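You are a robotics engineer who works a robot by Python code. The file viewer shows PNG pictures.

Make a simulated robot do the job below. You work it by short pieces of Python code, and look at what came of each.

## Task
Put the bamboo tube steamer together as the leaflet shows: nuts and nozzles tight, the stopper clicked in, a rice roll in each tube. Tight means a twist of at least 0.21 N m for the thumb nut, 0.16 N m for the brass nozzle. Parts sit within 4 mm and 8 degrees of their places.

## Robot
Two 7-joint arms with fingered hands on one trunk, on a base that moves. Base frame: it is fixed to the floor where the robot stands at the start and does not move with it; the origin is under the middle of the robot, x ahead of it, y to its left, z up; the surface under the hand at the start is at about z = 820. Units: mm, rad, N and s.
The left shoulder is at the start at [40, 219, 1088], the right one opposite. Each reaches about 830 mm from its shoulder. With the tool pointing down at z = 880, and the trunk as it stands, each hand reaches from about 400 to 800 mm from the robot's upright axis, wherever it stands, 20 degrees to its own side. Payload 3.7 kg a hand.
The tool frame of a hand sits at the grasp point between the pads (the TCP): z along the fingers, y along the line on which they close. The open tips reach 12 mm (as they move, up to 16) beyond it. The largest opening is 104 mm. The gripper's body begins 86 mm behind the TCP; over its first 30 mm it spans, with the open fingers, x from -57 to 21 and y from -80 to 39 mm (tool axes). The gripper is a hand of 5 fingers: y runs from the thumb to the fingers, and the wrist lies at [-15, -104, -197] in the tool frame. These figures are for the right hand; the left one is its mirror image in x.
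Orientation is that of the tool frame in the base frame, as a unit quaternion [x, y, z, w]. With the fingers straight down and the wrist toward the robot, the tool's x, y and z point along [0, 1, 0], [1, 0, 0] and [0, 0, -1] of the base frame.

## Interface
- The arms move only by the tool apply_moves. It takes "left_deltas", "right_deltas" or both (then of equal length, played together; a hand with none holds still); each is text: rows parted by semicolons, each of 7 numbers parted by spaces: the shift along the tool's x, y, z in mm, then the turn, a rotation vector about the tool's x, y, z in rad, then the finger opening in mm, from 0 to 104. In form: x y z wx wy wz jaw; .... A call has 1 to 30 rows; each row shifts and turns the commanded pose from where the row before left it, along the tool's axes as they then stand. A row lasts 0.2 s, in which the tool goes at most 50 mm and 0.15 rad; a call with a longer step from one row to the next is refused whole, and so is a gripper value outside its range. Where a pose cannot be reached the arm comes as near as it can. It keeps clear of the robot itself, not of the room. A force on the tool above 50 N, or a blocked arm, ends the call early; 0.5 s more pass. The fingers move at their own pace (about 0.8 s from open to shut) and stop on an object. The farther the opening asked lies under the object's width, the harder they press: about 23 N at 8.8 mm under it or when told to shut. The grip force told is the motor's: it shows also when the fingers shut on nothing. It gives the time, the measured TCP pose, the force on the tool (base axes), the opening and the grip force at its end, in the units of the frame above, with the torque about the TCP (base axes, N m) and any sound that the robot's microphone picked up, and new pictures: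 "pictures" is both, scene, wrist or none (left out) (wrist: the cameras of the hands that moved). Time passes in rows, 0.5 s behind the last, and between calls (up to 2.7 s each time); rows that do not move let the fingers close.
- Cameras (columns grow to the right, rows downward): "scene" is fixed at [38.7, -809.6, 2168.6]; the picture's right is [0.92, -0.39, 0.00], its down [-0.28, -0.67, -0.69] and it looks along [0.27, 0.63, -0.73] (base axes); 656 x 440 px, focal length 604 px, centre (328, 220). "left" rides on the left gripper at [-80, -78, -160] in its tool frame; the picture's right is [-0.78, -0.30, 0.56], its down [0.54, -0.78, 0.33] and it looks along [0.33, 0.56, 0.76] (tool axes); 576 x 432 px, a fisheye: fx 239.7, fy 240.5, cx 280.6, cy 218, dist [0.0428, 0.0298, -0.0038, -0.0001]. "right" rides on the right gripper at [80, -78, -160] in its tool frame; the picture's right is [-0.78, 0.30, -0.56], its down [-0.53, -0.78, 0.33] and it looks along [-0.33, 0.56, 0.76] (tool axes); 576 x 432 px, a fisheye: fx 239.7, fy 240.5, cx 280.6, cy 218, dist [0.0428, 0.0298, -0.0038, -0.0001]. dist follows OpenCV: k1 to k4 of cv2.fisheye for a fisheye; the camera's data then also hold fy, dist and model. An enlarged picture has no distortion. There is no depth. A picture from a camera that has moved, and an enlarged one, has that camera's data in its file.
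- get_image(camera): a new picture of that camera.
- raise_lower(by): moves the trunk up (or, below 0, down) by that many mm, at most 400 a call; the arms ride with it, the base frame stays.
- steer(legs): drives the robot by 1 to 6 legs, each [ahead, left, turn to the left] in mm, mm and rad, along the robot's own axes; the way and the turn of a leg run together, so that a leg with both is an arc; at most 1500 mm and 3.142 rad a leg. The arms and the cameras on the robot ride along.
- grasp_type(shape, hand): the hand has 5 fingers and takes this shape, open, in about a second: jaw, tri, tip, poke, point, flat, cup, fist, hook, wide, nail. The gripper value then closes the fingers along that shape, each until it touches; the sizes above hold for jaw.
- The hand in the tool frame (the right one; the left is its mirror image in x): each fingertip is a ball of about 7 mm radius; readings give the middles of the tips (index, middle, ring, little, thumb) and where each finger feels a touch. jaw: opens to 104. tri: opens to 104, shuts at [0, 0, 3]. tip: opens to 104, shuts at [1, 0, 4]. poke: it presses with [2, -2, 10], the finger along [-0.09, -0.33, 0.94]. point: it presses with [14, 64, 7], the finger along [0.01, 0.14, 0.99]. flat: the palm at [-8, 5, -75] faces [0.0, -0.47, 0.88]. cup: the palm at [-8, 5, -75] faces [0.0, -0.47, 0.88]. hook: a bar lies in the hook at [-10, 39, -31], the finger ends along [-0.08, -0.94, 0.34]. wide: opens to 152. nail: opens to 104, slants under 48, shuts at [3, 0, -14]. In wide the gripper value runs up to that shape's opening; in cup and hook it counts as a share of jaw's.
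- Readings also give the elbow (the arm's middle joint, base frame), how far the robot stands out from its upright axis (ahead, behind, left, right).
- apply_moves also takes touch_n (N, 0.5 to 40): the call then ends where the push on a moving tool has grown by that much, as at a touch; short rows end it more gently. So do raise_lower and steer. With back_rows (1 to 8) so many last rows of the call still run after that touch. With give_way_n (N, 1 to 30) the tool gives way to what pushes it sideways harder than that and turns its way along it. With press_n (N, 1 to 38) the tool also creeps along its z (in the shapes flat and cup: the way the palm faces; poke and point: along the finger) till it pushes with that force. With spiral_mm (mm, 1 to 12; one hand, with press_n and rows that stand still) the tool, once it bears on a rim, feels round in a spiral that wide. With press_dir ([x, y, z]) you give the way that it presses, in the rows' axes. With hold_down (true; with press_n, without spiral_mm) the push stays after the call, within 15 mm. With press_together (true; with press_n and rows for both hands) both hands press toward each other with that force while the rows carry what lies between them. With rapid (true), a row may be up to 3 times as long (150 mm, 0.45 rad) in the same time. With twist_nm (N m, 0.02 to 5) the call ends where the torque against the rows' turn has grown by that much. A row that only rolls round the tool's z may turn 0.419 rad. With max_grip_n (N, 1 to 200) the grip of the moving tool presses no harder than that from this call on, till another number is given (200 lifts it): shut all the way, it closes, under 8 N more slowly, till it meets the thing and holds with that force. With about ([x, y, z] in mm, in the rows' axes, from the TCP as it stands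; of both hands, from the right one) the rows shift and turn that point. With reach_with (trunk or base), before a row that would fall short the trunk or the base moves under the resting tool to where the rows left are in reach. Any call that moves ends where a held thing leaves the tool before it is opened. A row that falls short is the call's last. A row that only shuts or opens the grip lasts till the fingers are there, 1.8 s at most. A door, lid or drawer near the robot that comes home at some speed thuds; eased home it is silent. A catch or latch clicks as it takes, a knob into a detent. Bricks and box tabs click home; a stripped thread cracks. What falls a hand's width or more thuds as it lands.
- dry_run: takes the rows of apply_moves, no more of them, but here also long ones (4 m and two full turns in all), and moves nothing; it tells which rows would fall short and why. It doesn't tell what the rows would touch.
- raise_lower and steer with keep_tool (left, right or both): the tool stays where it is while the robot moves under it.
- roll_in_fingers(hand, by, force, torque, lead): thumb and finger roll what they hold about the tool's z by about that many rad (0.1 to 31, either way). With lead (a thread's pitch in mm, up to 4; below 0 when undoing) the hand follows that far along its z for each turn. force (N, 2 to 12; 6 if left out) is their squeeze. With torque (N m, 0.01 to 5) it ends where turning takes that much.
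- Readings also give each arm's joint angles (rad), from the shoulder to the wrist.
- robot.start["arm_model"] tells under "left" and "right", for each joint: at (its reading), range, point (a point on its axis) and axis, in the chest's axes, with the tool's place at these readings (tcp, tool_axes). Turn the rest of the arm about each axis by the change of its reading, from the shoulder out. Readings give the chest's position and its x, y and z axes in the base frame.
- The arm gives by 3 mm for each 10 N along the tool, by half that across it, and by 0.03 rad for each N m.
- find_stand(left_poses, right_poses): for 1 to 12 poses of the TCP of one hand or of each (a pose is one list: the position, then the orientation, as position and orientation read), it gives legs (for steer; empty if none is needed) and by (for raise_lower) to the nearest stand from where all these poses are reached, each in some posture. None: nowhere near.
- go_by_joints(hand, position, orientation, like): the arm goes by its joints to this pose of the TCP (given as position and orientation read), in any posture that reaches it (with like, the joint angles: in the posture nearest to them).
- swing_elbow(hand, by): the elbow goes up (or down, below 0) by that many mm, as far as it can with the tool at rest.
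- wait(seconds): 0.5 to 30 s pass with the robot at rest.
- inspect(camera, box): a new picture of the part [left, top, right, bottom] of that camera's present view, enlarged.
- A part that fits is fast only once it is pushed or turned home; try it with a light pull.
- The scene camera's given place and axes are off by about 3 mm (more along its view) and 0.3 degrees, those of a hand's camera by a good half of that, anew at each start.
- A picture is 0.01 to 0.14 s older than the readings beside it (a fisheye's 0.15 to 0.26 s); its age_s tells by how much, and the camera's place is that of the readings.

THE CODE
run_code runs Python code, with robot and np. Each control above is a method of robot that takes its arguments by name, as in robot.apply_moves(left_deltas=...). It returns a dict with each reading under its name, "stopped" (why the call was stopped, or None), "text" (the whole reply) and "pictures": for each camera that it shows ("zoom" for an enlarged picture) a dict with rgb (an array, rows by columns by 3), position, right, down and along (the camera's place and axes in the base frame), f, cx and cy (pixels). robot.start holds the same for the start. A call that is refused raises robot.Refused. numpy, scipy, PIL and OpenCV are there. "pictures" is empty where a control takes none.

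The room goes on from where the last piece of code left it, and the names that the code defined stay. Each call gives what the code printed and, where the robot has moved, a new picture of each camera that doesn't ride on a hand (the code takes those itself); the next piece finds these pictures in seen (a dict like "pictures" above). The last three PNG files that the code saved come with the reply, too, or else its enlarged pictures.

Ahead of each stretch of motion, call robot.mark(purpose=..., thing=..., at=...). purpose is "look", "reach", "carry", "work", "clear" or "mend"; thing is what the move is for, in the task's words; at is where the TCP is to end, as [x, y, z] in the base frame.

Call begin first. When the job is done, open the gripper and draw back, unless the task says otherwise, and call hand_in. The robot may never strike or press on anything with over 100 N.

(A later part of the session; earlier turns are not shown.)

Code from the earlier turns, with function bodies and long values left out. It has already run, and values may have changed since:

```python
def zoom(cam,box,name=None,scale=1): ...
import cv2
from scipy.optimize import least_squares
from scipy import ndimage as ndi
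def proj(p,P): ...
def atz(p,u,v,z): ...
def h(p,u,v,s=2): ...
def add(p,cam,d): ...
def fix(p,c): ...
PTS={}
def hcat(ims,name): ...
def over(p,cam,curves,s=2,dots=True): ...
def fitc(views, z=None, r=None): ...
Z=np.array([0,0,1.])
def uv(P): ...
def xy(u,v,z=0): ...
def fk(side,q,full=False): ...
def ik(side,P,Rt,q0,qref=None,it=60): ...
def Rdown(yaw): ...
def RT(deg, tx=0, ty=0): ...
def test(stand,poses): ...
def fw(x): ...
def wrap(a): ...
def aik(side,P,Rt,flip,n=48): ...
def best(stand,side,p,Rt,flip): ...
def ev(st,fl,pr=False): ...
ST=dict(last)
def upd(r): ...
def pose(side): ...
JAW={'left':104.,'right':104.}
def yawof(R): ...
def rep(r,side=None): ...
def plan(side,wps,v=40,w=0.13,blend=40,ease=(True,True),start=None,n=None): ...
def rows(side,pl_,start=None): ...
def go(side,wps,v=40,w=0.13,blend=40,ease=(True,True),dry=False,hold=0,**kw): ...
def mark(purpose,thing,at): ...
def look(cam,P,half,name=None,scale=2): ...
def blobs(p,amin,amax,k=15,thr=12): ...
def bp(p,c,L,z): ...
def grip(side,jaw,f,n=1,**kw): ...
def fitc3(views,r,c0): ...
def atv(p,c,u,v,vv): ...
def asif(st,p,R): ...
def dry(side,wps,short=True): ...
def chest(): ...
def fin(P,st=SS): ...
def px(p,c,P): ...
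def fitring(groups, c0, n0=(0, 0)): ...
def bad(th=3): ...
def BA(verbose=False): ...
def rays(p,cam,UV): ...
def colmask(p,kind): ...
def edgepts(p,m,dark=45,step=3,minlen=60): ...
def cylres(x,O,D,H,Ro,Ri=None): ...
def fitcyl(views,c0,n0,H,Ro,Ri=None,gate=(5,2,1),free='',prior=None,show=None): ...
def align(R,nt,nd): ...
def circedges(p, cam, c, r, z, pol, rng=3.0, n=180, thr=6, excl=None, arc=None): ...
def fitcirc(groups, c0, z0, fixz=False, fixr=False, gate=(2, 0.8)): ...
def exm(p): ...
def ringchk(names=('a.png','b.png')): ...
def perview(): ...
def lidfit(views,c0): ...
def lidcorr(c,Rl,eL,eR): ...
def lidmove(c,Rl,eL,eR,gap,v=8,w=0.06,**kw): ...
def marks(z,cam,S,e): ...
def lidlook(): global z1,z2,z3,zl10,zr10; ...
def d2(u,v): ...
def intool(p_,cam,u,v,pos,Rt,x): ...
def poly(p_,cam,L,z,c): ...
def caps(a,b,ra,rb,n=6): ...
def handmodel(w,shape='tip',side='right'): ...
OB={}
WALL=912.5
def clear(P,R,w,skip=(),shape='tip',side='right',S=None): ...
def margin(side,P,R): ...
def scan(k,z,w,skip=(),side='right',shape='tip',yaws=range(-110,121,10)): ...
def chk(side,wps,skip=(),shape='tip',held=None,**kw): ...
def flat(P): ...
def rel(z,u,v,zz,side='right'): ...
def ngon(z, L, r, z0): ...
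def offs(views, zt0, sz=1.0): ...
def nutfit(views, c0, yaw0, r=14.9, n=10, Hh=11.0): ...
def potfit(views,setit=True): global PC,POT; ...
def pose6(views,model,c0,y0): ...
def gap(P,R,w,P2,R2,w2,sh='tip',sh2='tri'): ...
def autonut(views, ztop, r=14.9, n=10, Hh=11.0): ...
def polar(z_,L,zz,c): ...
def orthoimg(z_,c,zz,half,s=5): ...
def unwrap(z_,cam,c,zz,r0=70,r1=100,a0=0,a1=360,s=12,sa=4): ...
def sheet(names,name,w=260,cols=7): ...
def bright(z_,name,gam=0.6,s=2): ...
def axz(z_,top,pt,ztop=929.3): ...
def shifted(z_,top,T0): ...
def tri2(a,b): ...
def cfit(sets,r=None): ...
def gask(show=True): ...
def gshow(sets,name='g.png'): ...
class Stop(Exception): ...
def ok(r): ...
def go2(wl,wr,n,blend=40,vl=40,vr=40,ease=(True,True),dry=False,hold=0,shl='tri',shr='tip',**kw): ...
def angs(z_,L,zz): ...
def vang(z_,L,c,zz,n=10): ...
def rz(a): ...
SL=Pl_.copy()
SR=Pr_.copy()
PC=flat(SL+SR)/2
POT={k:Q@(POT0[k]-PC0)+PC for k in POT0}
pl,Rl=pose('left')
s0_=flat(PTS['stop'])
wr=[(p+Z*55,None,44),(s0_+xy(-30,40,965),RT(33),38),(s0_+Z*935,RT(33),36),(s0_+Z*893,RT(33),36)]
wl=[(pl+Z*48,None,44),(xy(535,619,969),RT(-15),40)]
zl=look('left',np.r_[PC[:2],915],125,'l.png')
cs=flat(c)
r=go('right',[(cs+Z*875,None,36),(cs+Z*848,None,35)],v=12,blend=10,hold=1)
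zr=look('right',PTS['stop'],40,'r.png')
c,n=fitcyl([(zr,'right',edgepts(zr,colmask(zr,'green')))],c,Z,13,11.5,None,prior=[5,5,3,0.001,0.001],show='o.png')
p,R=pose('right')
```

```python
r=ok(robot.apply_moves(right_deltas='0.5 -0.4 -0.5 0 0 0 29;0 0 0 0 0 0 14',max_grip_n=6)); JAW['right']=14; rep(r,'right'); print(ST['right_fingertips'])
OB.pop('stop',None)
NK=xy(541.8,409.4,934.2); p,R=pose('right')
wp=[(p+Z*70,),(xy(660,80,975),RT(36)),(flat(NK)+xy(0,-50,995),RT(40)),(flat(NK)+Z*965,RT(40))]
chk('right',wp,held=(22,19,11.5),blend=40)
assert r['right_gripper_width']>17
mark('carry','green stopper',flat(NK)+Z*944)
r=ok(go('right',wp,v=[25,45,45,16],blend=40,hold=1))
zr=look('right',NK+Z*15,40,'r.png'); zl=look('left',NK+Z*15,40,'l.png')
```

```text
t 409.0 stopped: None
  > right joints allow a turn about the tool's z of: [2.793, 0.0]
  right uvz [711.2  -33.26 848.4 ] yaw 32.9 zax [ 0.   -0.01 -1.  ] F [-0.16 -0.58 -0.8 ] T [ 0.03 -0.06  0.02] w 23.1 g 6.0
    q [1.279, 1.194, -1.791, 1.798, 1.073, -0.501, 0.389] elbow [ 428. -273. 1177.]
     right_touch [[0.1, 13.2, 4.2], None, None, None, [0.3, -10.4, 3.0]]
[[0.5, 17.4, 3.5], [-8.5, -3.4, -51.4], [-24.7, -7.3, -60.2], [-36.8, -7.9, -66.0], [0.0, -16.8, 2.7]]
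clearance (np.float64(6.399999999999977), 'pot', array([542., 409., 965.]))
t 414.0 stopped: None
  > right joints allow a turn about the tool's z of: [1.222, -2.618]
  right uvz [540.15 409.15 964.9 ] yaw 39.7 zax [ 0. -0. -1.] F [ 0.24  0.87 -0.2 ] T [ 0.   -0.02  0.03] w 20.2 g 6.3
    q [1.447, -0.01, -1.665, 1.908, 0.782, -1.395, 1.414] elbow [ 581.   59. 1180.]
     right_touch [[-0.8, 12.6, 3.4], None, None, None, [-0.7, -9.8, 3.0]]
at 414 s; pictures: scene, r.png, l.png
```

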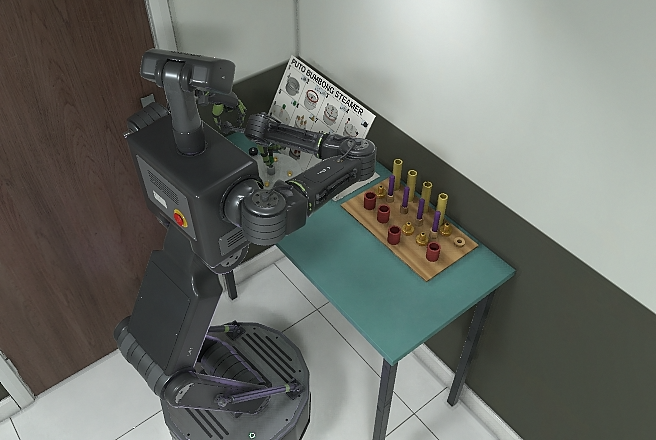

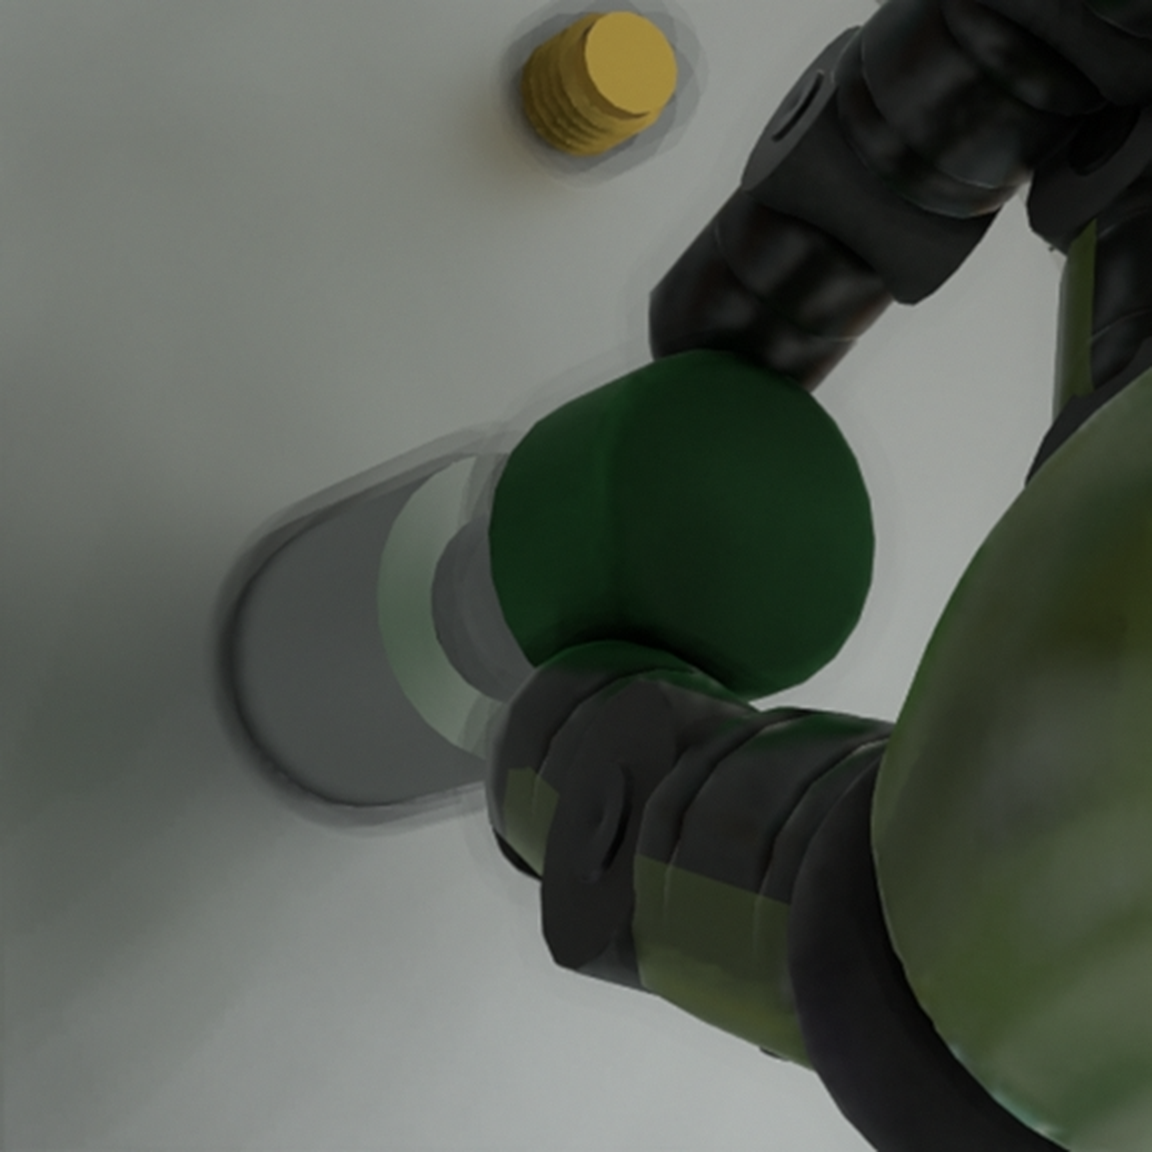

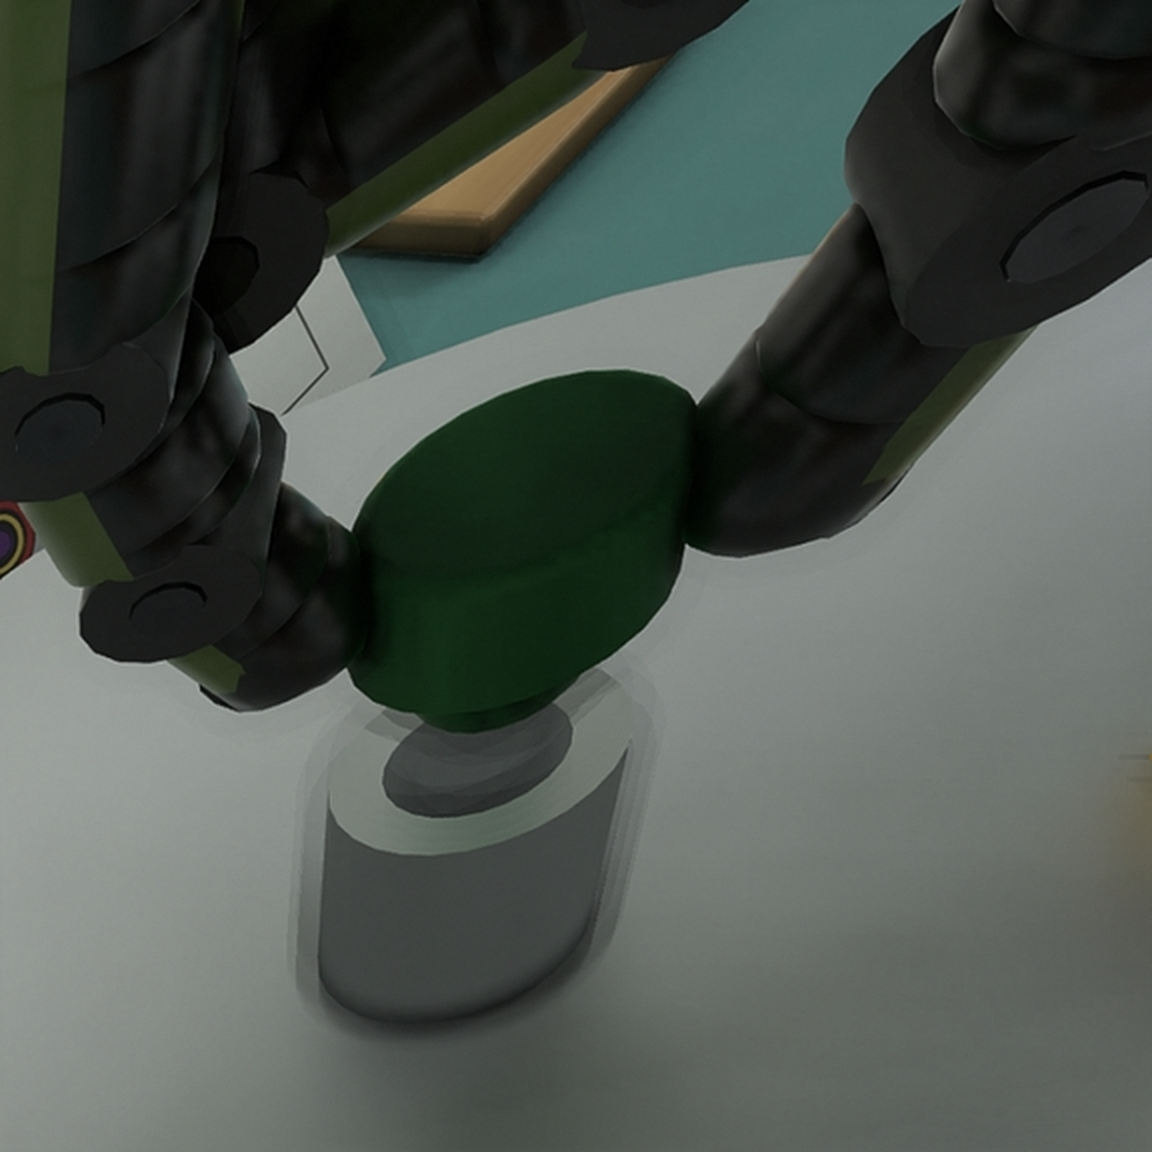

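```python
def P2px(z_,L): return np.array([h(z_,u,v)[1:] for u,v in L])
def ringfit(z_,sets,zz):
    q=fix(z_,z_['cam']); W=[(np.array([atz(q,*h(z_,u,v)[1:],zz) for u,v in L]),r) for L,r in sets]
    s=least_squares(lambda x:np.concatenate([np.hypot(w[:,0]-x[0],w[:,1]-x[1])-r for w,r in W]),W[0][0].mean(0)[:2]); print('  ring',z_['cam'],uv(np.r_[s.x,zz]),'rms %.2f'%np.sqrt((s.fun**2).mean())); return np.r_[s.x,zz]
nl=ringfit(zl,[([(384,780),(392,803),(430,816),(480,811),(530,789),(565,755),(572,730),(560,708),(395,750)],7.3),([(329,790),(345,830),(400,853),(480,850),(560,815),(615,768),(633,735)],11.8)],934.2)
nr=ringfit(zr,[([(432,600),(440,560),(465,528),(440,650),(470,688),(500,701)],7.3),([(377,595),(390,530),(430,478),(475,457),(390,665),(430,728),(475,756)],11.8)],934.2)
El=P2px(zl,[(355,530),(380,482),(430,433),(500,393),(570,372),(640,371),(680,386),(696,405),(683,560),(668,600),(620,648),(410,712),(370,702),(349,675)])
Er=P2px(zr,[(489,530),(497,480),(520,440),(580,396),(650,362),(720,351),(790,378),(835,422),(866,485),(874,545),(862,610),(832,660),(790,688),(497,590),(520,648)])
p,R=pose('right')
for vv in ([(zl,'left',El)],[(zr,'right',Er)],[(zl,'left',El),(zr,'right',Er)]):
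    c,n=fitcyl(vv,p+Z*3.5,Z,13,11.5,None,prior=[5,5,1.0,0.1,0.1]); print('   plug end',uv(c-n*23),'tool',R.T@(c-p))
```

```text
ring left [542.2  406.52 934.2 ] rms 0.17
  ring right [542.88 407.04 934.2 ] rms 0.10
  fit [539.37 410.06 969.14] n [-0.    0.06  1.  ] H,R [13.  11.5  0. ] inl 14 / 14 rms 0.16
   plug end [539.44 408.7  946.18] tool [ 1.19 -0.01 -4.24]
  fit [540.29 407.95 968.96] n [-0.   -0.02  1.  ] H,R [13.  11.5  0. ] inl 15 / 15 rms 0.11
   plug end [540.36 408.35 945.96] tool [-1.02 -0.66 -4.05]
  fit [540.85 408.12 967.84] n [0.01 0.01 1.  ] H,R [13.  11.5  0. ] inl 29 / 29 rms 0.36
   plug end [540.68 408.   944.84] tool [-1.25 -0.11 -2.94]
at 414 s; pictures: none, as the robot has not moved
```

```python
q=flat(p)+xy(2.3,-1.5,0)
r=go('right',[(q+Z*959,),(q+Z*941,)],v=[3,2.5],blend=2,ease=(False,False),touch_n=2.5)
zr=look('right',NK+Z*5,40,'r.png'); zl=look('left',NK+Z*5,40,'l.png')
```

```text
t 416.5 stopped: stopped in row 10 (right hand): the force on the tool changed by as much as was asked; the commanded pose now lies on the row's line, as far along as the tool got
  > right joints allow a turn about the tool's z of: [1.222, -2.618]
  > heard: snap
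  > stopped in row 10 (right hand): the force on the tool changed by as much as was asked; the commanded pose now lies on the row's line, as far along as the tool got
  right uvz [541.27 408.32 945.5 ] yaw 39.7 zax [ 0. -0. -1.] F [ 0.34  0.11 -0.3 ] T [-0.01 -0.03 -0.02] w 20.2 g 6.0
    q [1.41, -0.005, -1.698, 1.894, 0.735, -1.37, 1.415] elbow [ 578.   56. 1165.]
     right_touch [[0.0, 12.9, 3.8], None, None, None, [0.2, -10.0, 2.4]]
at 416 s; pictures: scene, r.png, l.png
```

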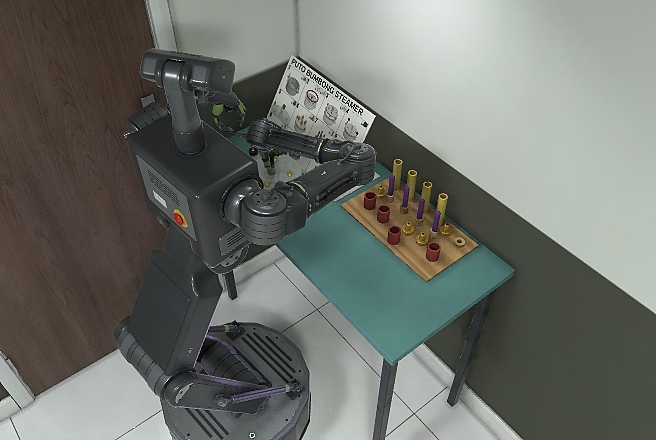

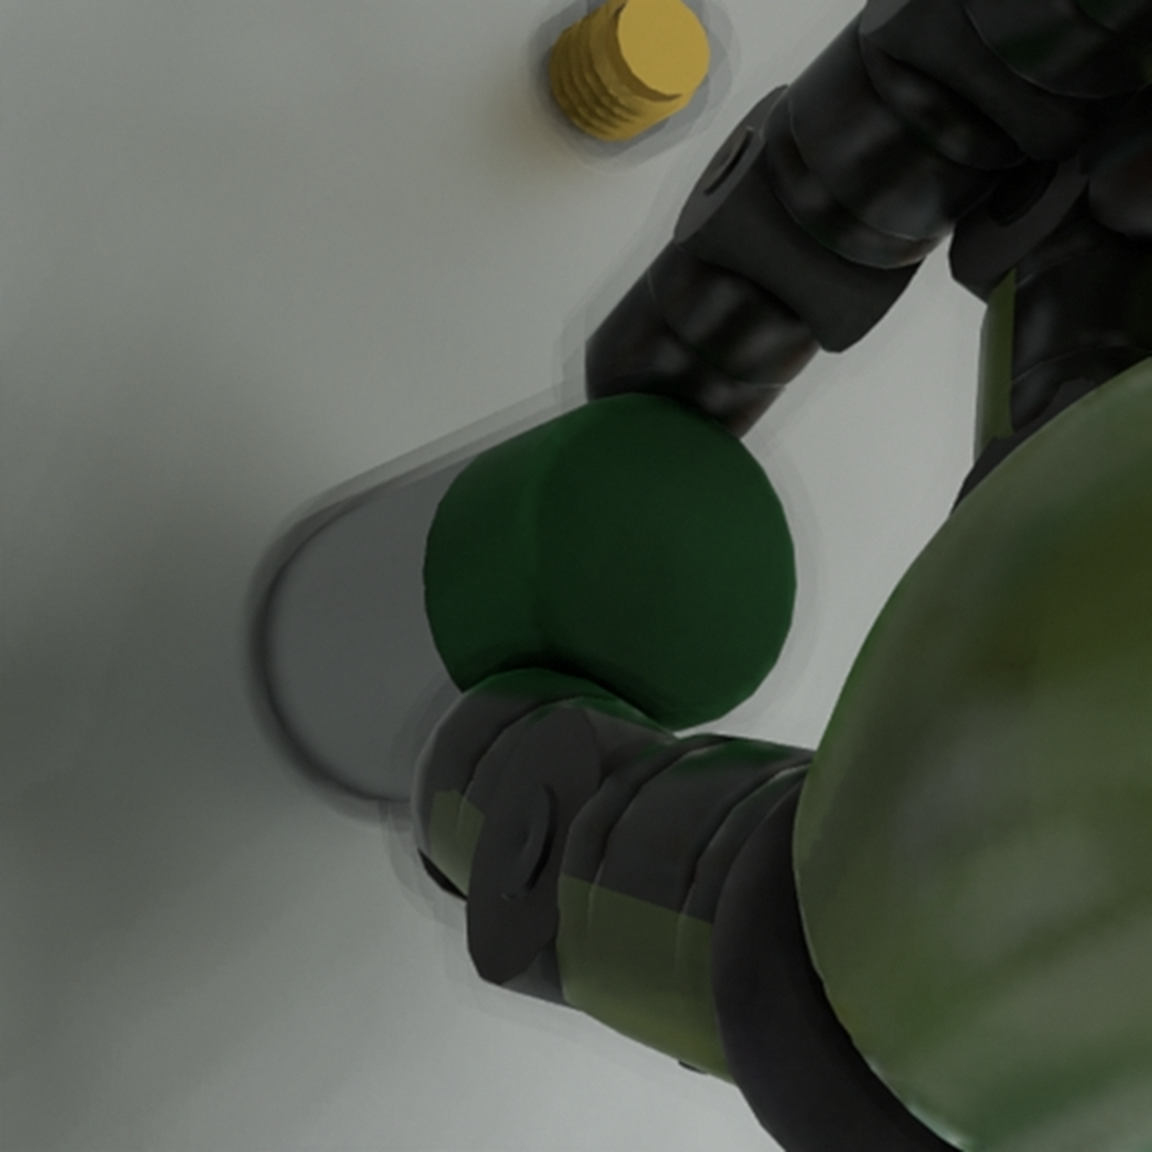

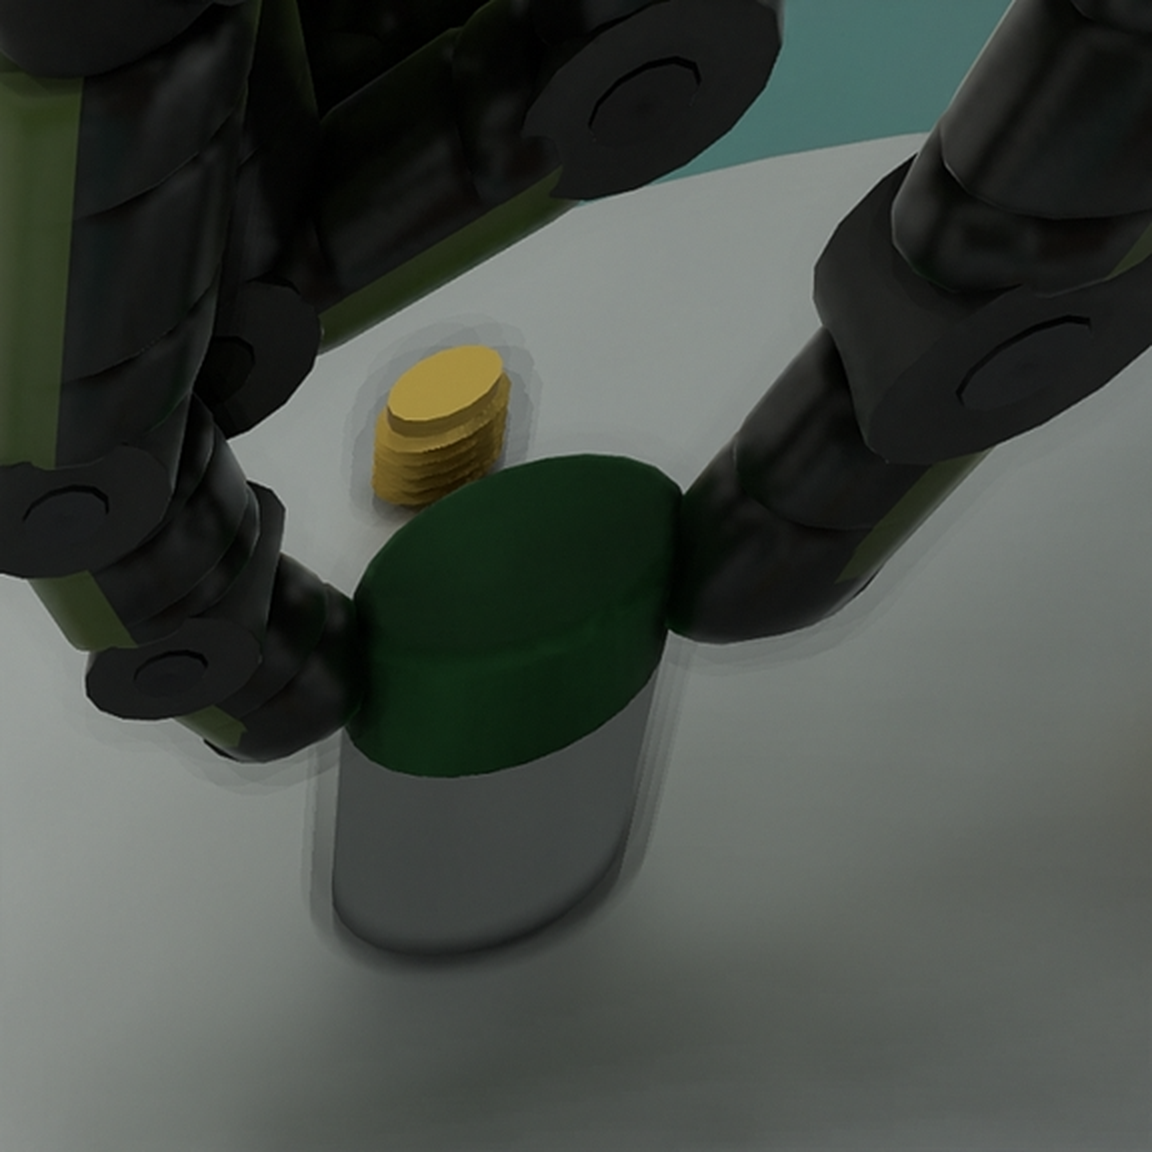

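```python
mark('work','green stopper',pose('right')[0])
r=robot.apply_moves(right_deltas=';'.join(['0 0 -0.8 0 0 0 14']*5),touch_n=2.0); rep(r,'right')
zl_=look('left',NK+Z*5,40); hcat([zl['rgb'],zl_['rgb']],'l.png')
```

```text
t 417.4 stopped: stopped in row 2 (right hand): the force on the tool changed by as much as was asked; the commanded pose now lies on the row's line, as far along as the tool got
  > right joints allow a turn about the tool's z of: [1.222, -2.618]
  > stopped in row 2 (right hand): the force on the tool changed by as much as was asked; the commanded pose now lies on the row's line, as far along as the tool got
  right uvz [541.53 408.15 945.6 ] yaw 39.7 zax [ 0. -0. -1.] F [-1.32  0.47 -0.4 ] T [ 0.04 -0.01 -0.01] w 20.3 g 6.8
    q [1.41, -0.005, -1.698, 1.894, 0.735, -1.37, 1.415] elbow [ 578.   56. 1165.]
     right_touch [[0.2, 12.8, 4.0], None, None, None, [-0.9, -10.8, 2.7]]
at 417 s; pictures: scene, l.png
```

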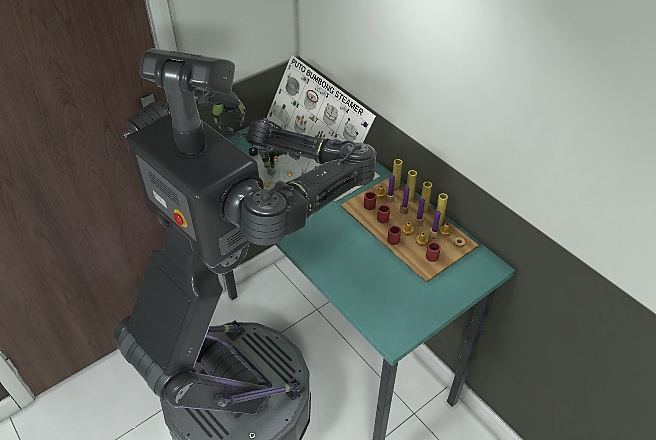

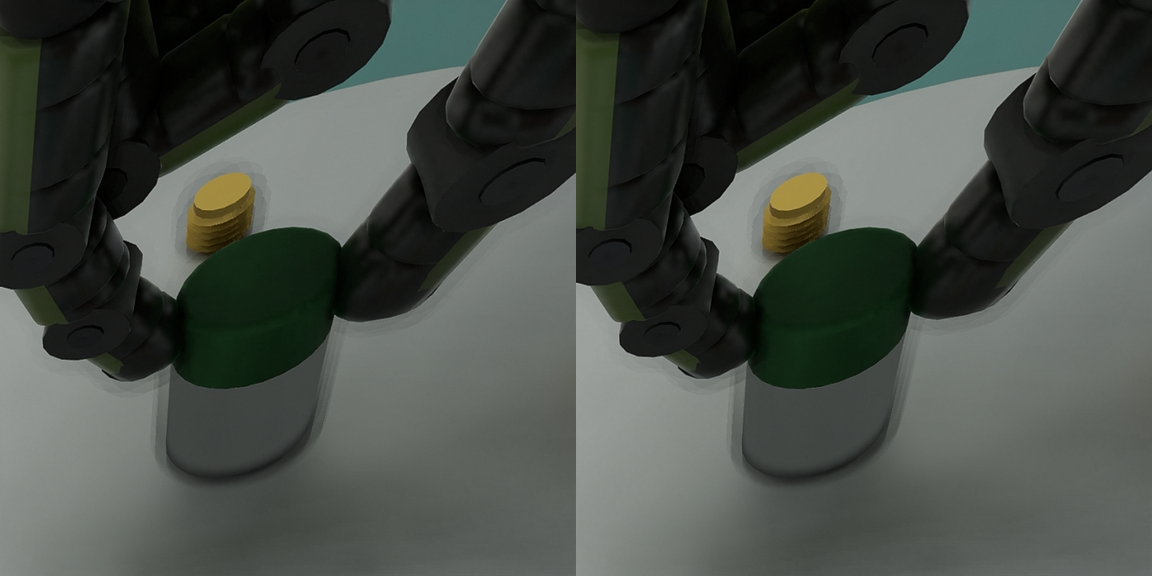

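```python
OB['pot']=[(np.r_[PC[:2],908],93),(np.r_[NK[:2],947.5],12.5),(SL.copy(),15),(SR.copy(),15)]+[(POT[k].copy(),6) for k in('P1','P2','P3','P4')]
print(OB['N1'],OB['R1'],OB['cupR1'],OB['T1'],OB['S1'],WALL)
def search(k,zb,w,side,shape,yaws,tys,skip=(),top=12,lift=(0,15,35,60,90,130),tx=0,along=False):
    o=[]
    for y in yaws:
        for ty in tys:
            R=RT(y,tx,ty); P=np.r_[PTS[k][:2],zb]-R@np.array([0.3,0,3.5]); S=handmodel(w,shape,side); d=-R[:,2] if along else Z
            c,n_=min(clear(P+d*dz,R,w,(k,)+tuple(skip),shape,side,S) for dz in lift)
            if c>-1: o.append((round(c,1),n_,y,ty))
    o.sort(reverse=True); out=[]
    for c,n_,y,ty in o[:60]:
        R=RT(y,tx,ty); P=np.r_[PTS[k][:2],zb]; m=min(margin(side,P,R),margin(side,P+Z*120,R))
        if m>0.05: out.append('%.1f %s y%d t%d m%.2f'%(c,n_,y,ty,m))
        if len(out)>=top: break
    print(k,side,' | '.join(out))
print(uv(RT(0,0,20)[:,2]))
for k in ('N1','N4'):
    search(k,855,27,'right','tip',range(-110,121,10),range(-45,46,5))
search('N1',855,27,'left','tip',range(-110,121,10),range(-45,46,5))
```

```text
[(array([722.17, 392.63, 863.87]), 8.7), (array([722.17, 392.63, 840.5 ]), 19)] [(array([739.01, 359.54, 930.01]), 7.8)] [(array([739.01, 359.54, 853.  ]), 13)] [(array([779.71, 402.26, 939.41]), 13.5)] [(array([668.93, 360.35, 875.2 ]), 18.4)] 912.5
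[ 0.    0.34 -0.94]
N1 right 6.0 cupR1 y60 t-25 m0.81 | 5.0 T1 y60 t-20 m0.77 | 3.7 S1 y60 t-30 m0.81 | 3.6 S1 y50 t-25 m0.81 | 3.3 S1 y40 t-20 m0.79 | 3.2 T1 y50 t-20 m0.79 | 3.0 cupR1 y70 t-35 m0.78 | 2.9 cupR1 y70 t-30 m0.82 | 2.8 cupR1 y70 t-25 m0.79 | 2.7 cupR1 y70 t-20 m0.75 | 2.6 cupR1 y70 t-15 m0.70 | 2.3 R1 y30 t-20 m0.77
N4 right 8.5 cupR4 y20 t15 m0.45 | 8.4 cupR4 y20 t10 m0.51 | 7.2 wall y20 t20 m0.39 | 5.8 cupR4 y10 t45 m0.15 | 5.8 cupR4 y10 t40 m0.25 | 5.8 cupR4 y10 t35 m0.33 | 5.7 cupR4 y10 t30 m0.39 | 5.6 cupR4 y10 t25 m0.45 | 5.6 cupR4 y10 t20 m0.50 | 5.5 cupR4 y10 t15 m0.54 | 5.4 wall y30 t10 m0.42 | 4.9 wall y20 t25 m0.31
N1 left 5.8 S1 y30 t0 m0.13 | 5.0 leaf y60 t-15 m0.08 | 3.0 cupR1 y70 t-35 m0.18 | 2.9 cupR1 y70 t-30 m0.14 | 2.8 cupR1 y70 t-25 m0.09 | 2.1 leaf y40 t-5 m0.12 | 2.0 leaf y50 t-10 m0.11 | 1.8 T1 y20 t0 m0.22 | 1.7 leaf y70 t-40 m0.21 | 1.2 leaf y60 t-20 m0.15 | 1.0 T1 y-10 t5 m0.34 | 0.2 R1 y-10 t10 m0.29
at 417 s; pictures: none, as the robot has not moved
```

```python
scan('N3',858.5,28,yaws=range(-100,121,10)); scan('N2',858.5,28,yaws=range(-100,121,10))
scan('N3',858.5,28,skip=('N2',),yaws=range(-100,121,10)); scan('N2',858.5,28,skip=('N3',),yaws=range(-100,121,10))
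for k in ('N2','N3'): search(k,855,27,'right','tip',range(-20,91,10),range(-30,31,5),top=8)
pl,Rl=pose('left')
for k in ('P1','P2','P3','P4'):
    print(k,[(y,round(float(margin('right',np.r_[POT[k][:2],938],RT(y))),2),round(gap(np.r_[POT[k][:2],950],RT(y),28,pl,Rl,40))) for y in (-40,-20,0,20,35,50,65,80)])
```

```text
N3 right -100:5S4(0.28) -90:8S4(0.34) -80:11N2(0.36) -70:12R4(0.39) -60:7R4(0.46) -50:2R4(0.49) 120:3R4(0.14)
N2 right -100:10N3(0.29) -90:9N3(0.35) -80:10N3(0.33) -70:12N3(0.39) -60:16N3(0.42) -50:11R3(0.47) -40:6R3(0.50) -30:2R3(0.60) 20:-1R3(0.67) 30:-0R3(0.72) 120:-1R3(0.26)
N3 right -100:5S4(0.28) -90:8S4(0.34) -80:12S4(0.36) -70:12R4(0.39) -60:7R4(0.46) -50:2R4(0.49) 120:3R4(0.14)
N2 right -100:17S3(0.29) -90:17S3(0.35) -80:17S3(0.33) -70:18S3(0.39) -60:16R3(0.42) -50:11R3(0.47) -40:6R3(0.50) -30:2R3(0.60) 20:-1R3(0.67) 30:-0R3(0.72) 120:-1R3(0.26)
N2 right 14.9 R3 y80 t-30 m0.67 | 13.3 N3 y90 t-30 m0.76 | 12.6 R3 y90 t-25 m0.82 | 11.1 R3 y70 t-30 m0.60 | 9.5 R3 y80 t-25 m0.73 | 7.5 R3 y90 t-20 m0.78 | 6.9 S3 y60 t-30 m0.55 | 5.6 R3 y70 t-25 m0.66
N3 right 7.4 R4 y60 t-30 m0.60 | 6.6 N2 y70 t-30 m0.67 | 5.8 R4 y70 t-25 m0.73 | 4.5 S4 y80 t-25 m0.82 | 4.5 S4 y80 t-30 m0.75 | 4.0 R4 y50 t-30 m0.56 | 3.7 S4 y90 t-20 m0.72 | 3.5 R4 y80 t-20 m0.79
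P1 [(-40, -0.14, 5), (-20, -0.02, 25), (0, 0.1, 30), (20, 0.22, 35), (35, 0.3, 56), (50, 0.36, 84), (65, 0.41, 104), (80, 0.42, 100)]
P2 [(-40, 0.1, 72), (-20, 0.2, 87), (0, 0.32, 86), (20, 0.45, 107), (35, 0.55, 133), (50, 0.6, 162), (65, 0.64, 183), (80, 0.68, 180)]
P3 [(-40, 0.01, 48), (-20, 0.08, 44), (0, 0.18, 66), (20, 0.31, 102), (35, 0.42, 132), (50, 0.41, 161), (65, 0.43, 168), (80, 0.49, 166)]
P4 [(-40, -0.2, -22), (-20, -0.1, -22), (0, 0.01, -12), (20, 0.13, 25), (35, 0.21, 54), (50, 0.29, 82), (65, 0.35, 107), (80, 0.38, 106)]
at 417 s; pictures: none, as the robot has not moved
```

```python
mark('clear','green stopper',pose('right')[0]+Z*40)
r=ok(robot.apply_moves(right_deltas='0 0 0 0 0 0 34')); JAW['right']=34; upd(r)
p,R=pose('right'); n2=flat(PTS['N2'])
wp=[(p+Z*45,RT(35),34),(xy(640,180,1005),RT(-15),32),(n2+Z*975,RT(-60),30),(n2+Z*898,RT(-60),29)]
chk('right',wp,blend=45); go('right',wp,v=[22,45,45,22],blend=45,dry=True)
mark('reach','brass nozzle',n2+Z*858.5)
r=ok(go('right',wp,v=[22,45,45,22],blend=45,hold=1))
zr=look('right',PTS['N2']-Z*10,40,'r.png')
```

```text
clearance (np.float64(3.1937949674144184), 'pot', array([542., 407., 950.]))
20 rows; every row is in reach
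right fingertips at the last pose, as now bent (base frame): [[747.0, 206.0, 894.0], [722.0, 219.0, 946.0], [708.0, 209.0, 955.0], [699.0, 203.0, 960.0], [712.0, 241.0, 895.0]]
t 423.3 stopped: None
  > right joints allow a turn about the tool's z of: [1.396, -1.571]
  right uvz [764.2   20.19 898.  ] yaw -59.5 zax [-0.  0. -1.] F [-0.03  0.63 -0.2 ] T [-0.02 -0.    0.02] w 29.5 g 0.1
    q [1.393, 0.634, -1.714, 1.593, 0.876, -1.688, 2.168] elbow [ 548. -142. 1172.]
at 423 s; pictures: scene, r.png
```

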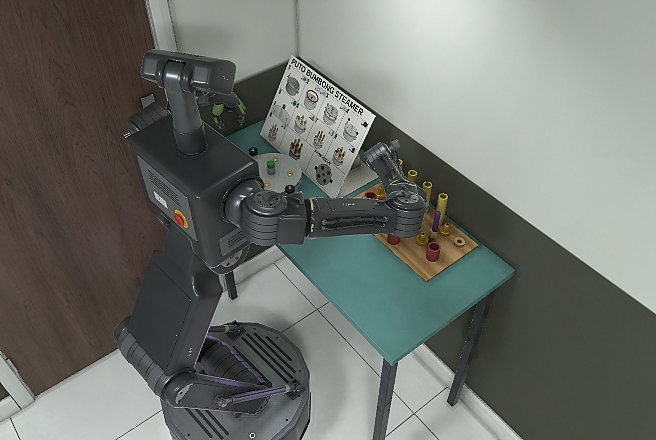

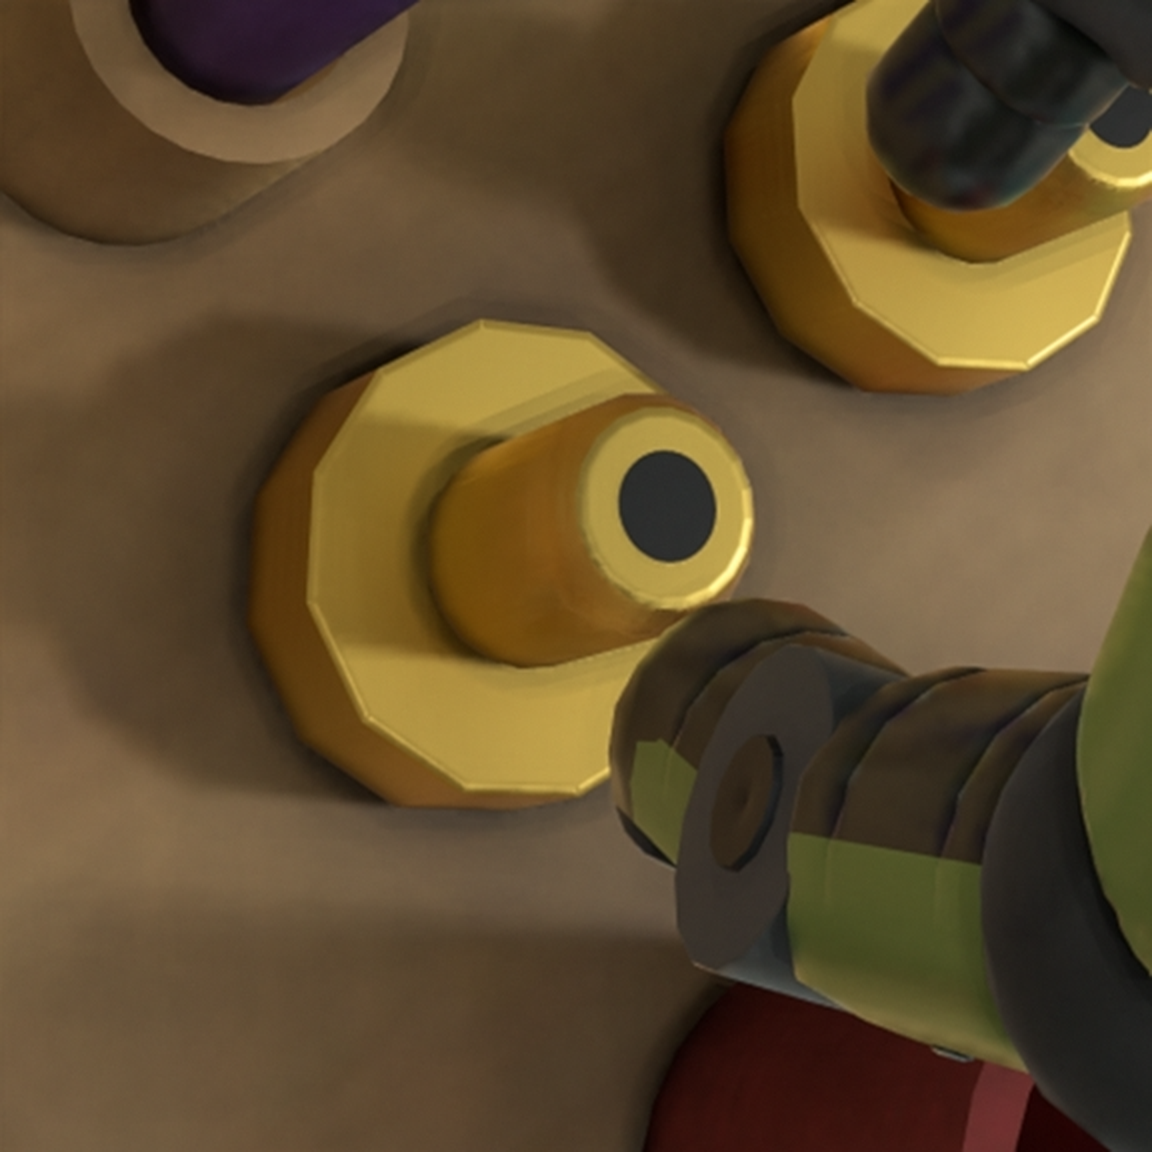

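```python
def darkdot(z_,P,rmm=4,win=9,thr=None):
    q=fix(z_,z_['cam']); c=proj(q,np.array(P,float))[0]; s=q['f']/((np.array(P)-q['position'])@q['along'])
    g=cv2.GaussianBlur(z_['rgb'].astype(np.float32),(0,0),0.8); sat=(g[...,0]-g[...,2])/(g.sum(2)+15)
    m=sat<(0.1 if thr is None else thr); lab,n=ndi.label(m); best=None
    for i in range(1,n+1):
        yy,xx=np.nonzero(lab==i); A=len(xx)/s**2; cc=np.array([xx.mean(),yy.mean()]); d=np.linalg.norm(cc-c)/s
        if 0.35*np.pi*rmm**2<A<2.5*np.pi*rmm**2 and d<win and (best is None or d<best[0]): best=(d,cc,A)
    if best is None: return None
    return best[1]*2+0.5
dd=darkdot(zr,PTS['N2']); print(dd)
T_,t=rel(zr,*dd,863.8)
L=[(482,321),(588,333),(378,369),(316,472),(311,605),(367,720),(466,790),(578,793)]
q=fix(zr,'right')
for zz in (839,840,841,842):
    W=np.array([atz(q,*h(zr,u,v)[1:],zz) for u,v in L]); s=least_squares(lambda x:np.hypot(W[:,0]-x[0],W[:,1]-x[1])-x[2],np.r_[T_[:2],19]); print(zz,uv(np.r_[s.x[:2],zz]),s.x[2].round(2))
W=np.array([atz(q,*h(zr,u,v)[1:],840.5) for u,v in [(430,540),(440,495),(470,455),(440,605),(475,650),(525,667)]]); print(np.hypot(*(W-T_).T[:2]).round(1))
W=np.array([atz(q,*h(zr,u,v)[1:],863.8) for u,v in [(618,500),(665,450),(717,510),(670,562),(752,515),(665,405),(580,500),(675,610)]]); print(np.hypot(*(W-T_).T[:2]).round(1))
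```

```text
[666.7  506.11]
world [762.31  18.53 863.8 ] tool [-2.49  0.53 34.2 ]
839 [762.04  17.09 839.  ] 18.51
840 [762.18  17.59 840.  ] 18.43
841 [762.31  18.1  841.  ] 18.34
842 [762.45  18.6  842.  ] 18.26
[7.8 8.2 8.8 7.9 8.2 8.4]
[3.9 4.  4.1 3.9 7.  7.3 6.9 7.3]
at 423 s; pictures: none, as the robot has not moved
```

```python
cs=flat(T_)
r=ok(go('right',[(cs+Z*880,None,29),(cs+Z*858.3,None,28)],v=11,blend=10,hold=1))
zr=look('right',PTS['N2']-Z*10,40,'r.png'); dd=darkdot(zr,T_); T_,t=rel(zr,*dd,863.8)
```

```text
t 424.7 stopped: None
  > right joints allow a turn about the tool's z of: [1.745, -1.571]
  right uvz [762.63  18.65 857.7 ] yaw -59.5 zax [-0.  0. -1.] F [-0.42 -0.4  -0.2 ] T [ 0.01 -0.   -0.01] w 28.5 g 0.0
    q [1.335, 0.611, -1.758, 1.543, 0.838, -1.618, 2.204] elbow [ 548. -134. 1150.]
world [763.15  19.16 863.8 ] tool [ 0.71 -0.19 -6.1 ]
at 425 s; pictures: scene, r.png
```

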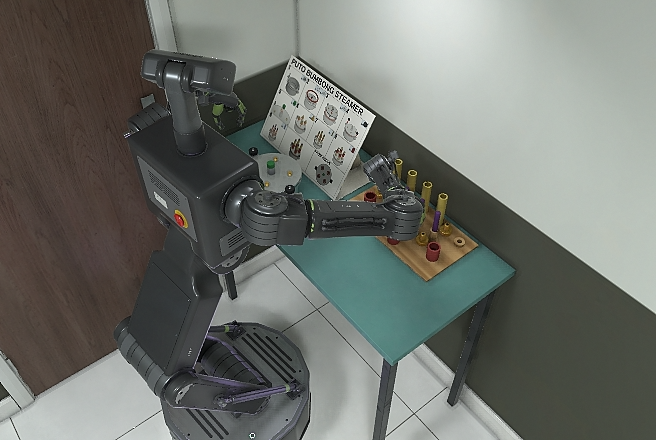

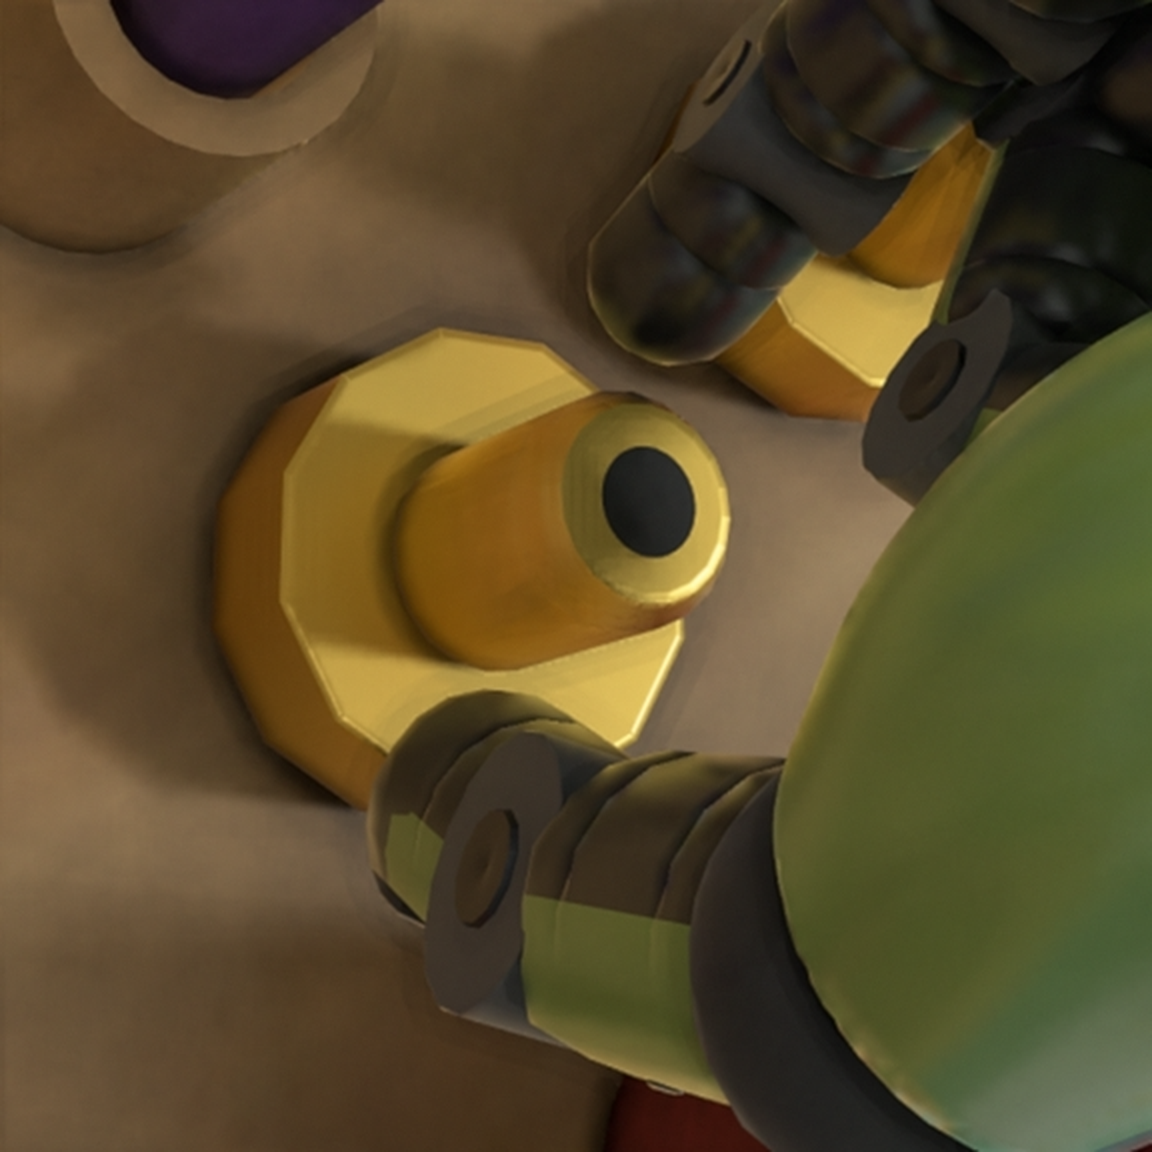

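```python
for k in ('P1','P2','P3','P4','NK'): POT[k]=POT[k]+xy(-1,-0.9,-0.7)
r=ok(robot.apply_moves(right_deltas='0.4 -0.1 0 0 0 0 22;0 0 0 0 0 0 8',max_grip_n=8)); JAW['right']=8; rep(r,'right')
assert r['right_gripper_width']>11
OB.pop('N2',None); p,R=pose('right'); tg=flat(POT['P2'])
wp=[(p+Z*115,),(xy(650,190,1000),RT(-5)),(tg+xy(0,-35,995),RT(45)),(tg+Z*959,RT(48))]
chk('right',wp,held=(16,30,18.3),blend=45)
mark('carry','brass nozzle',tg+Z*940)
r=ok(go('right',wp,v=[28,45,45,16],blend=45,hold=1))
zr=look('right',POT['P2']+Z*18,42,'r.png'); zl=look('left',POT['P2']+Z*18,42,'l.png')
```

```text
t 426.2 stopped: None
  > right joints allow a turn about the tool's z of: [1.745, -1.571]
  right uvz [762.61  18.55 858.  ] yaw -59.5 zax [-0.  0. -1.] F [-0.35  0.61 -0.7 ] T [-0.04 -0.01  0.02] w 21.2 g 7.9
    q [1.335, 0.611, -1.756, 1.545, 0.838, -1.618, 2.204] elbow [ 548. -137. 1155.]
     right_touch [[0.8, 9.5, 2.7], None, None, None, [1.6, -8.6, 1.9]]
clearance (np.float64(2.377035552618576), 'pot', array([581., 364., 959.]))
t 431.2 stopped: None
  > right joints allow a turn about the tool's z of: [2.094, -2.967]
  right uvz [581.49 364.57 958.4 ] yaw 48.0 zax [ 0. -0. -1.] F [ 0.62  0.76 -1.1 ] T [-0.03  0.01  0.04] w 18.8 g 7.8
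    q [1.52, 0.195, -1.726, 1.948, 0.853, -1.145, 1.204] elbow [ 587.   -9. 1202.]
     right_touch [[1.1, 9.0, 3.2], None, None, None, [-0.8, -7.3, 1.8]]
at 431 s; pictures: scene, r.png, l.png
```

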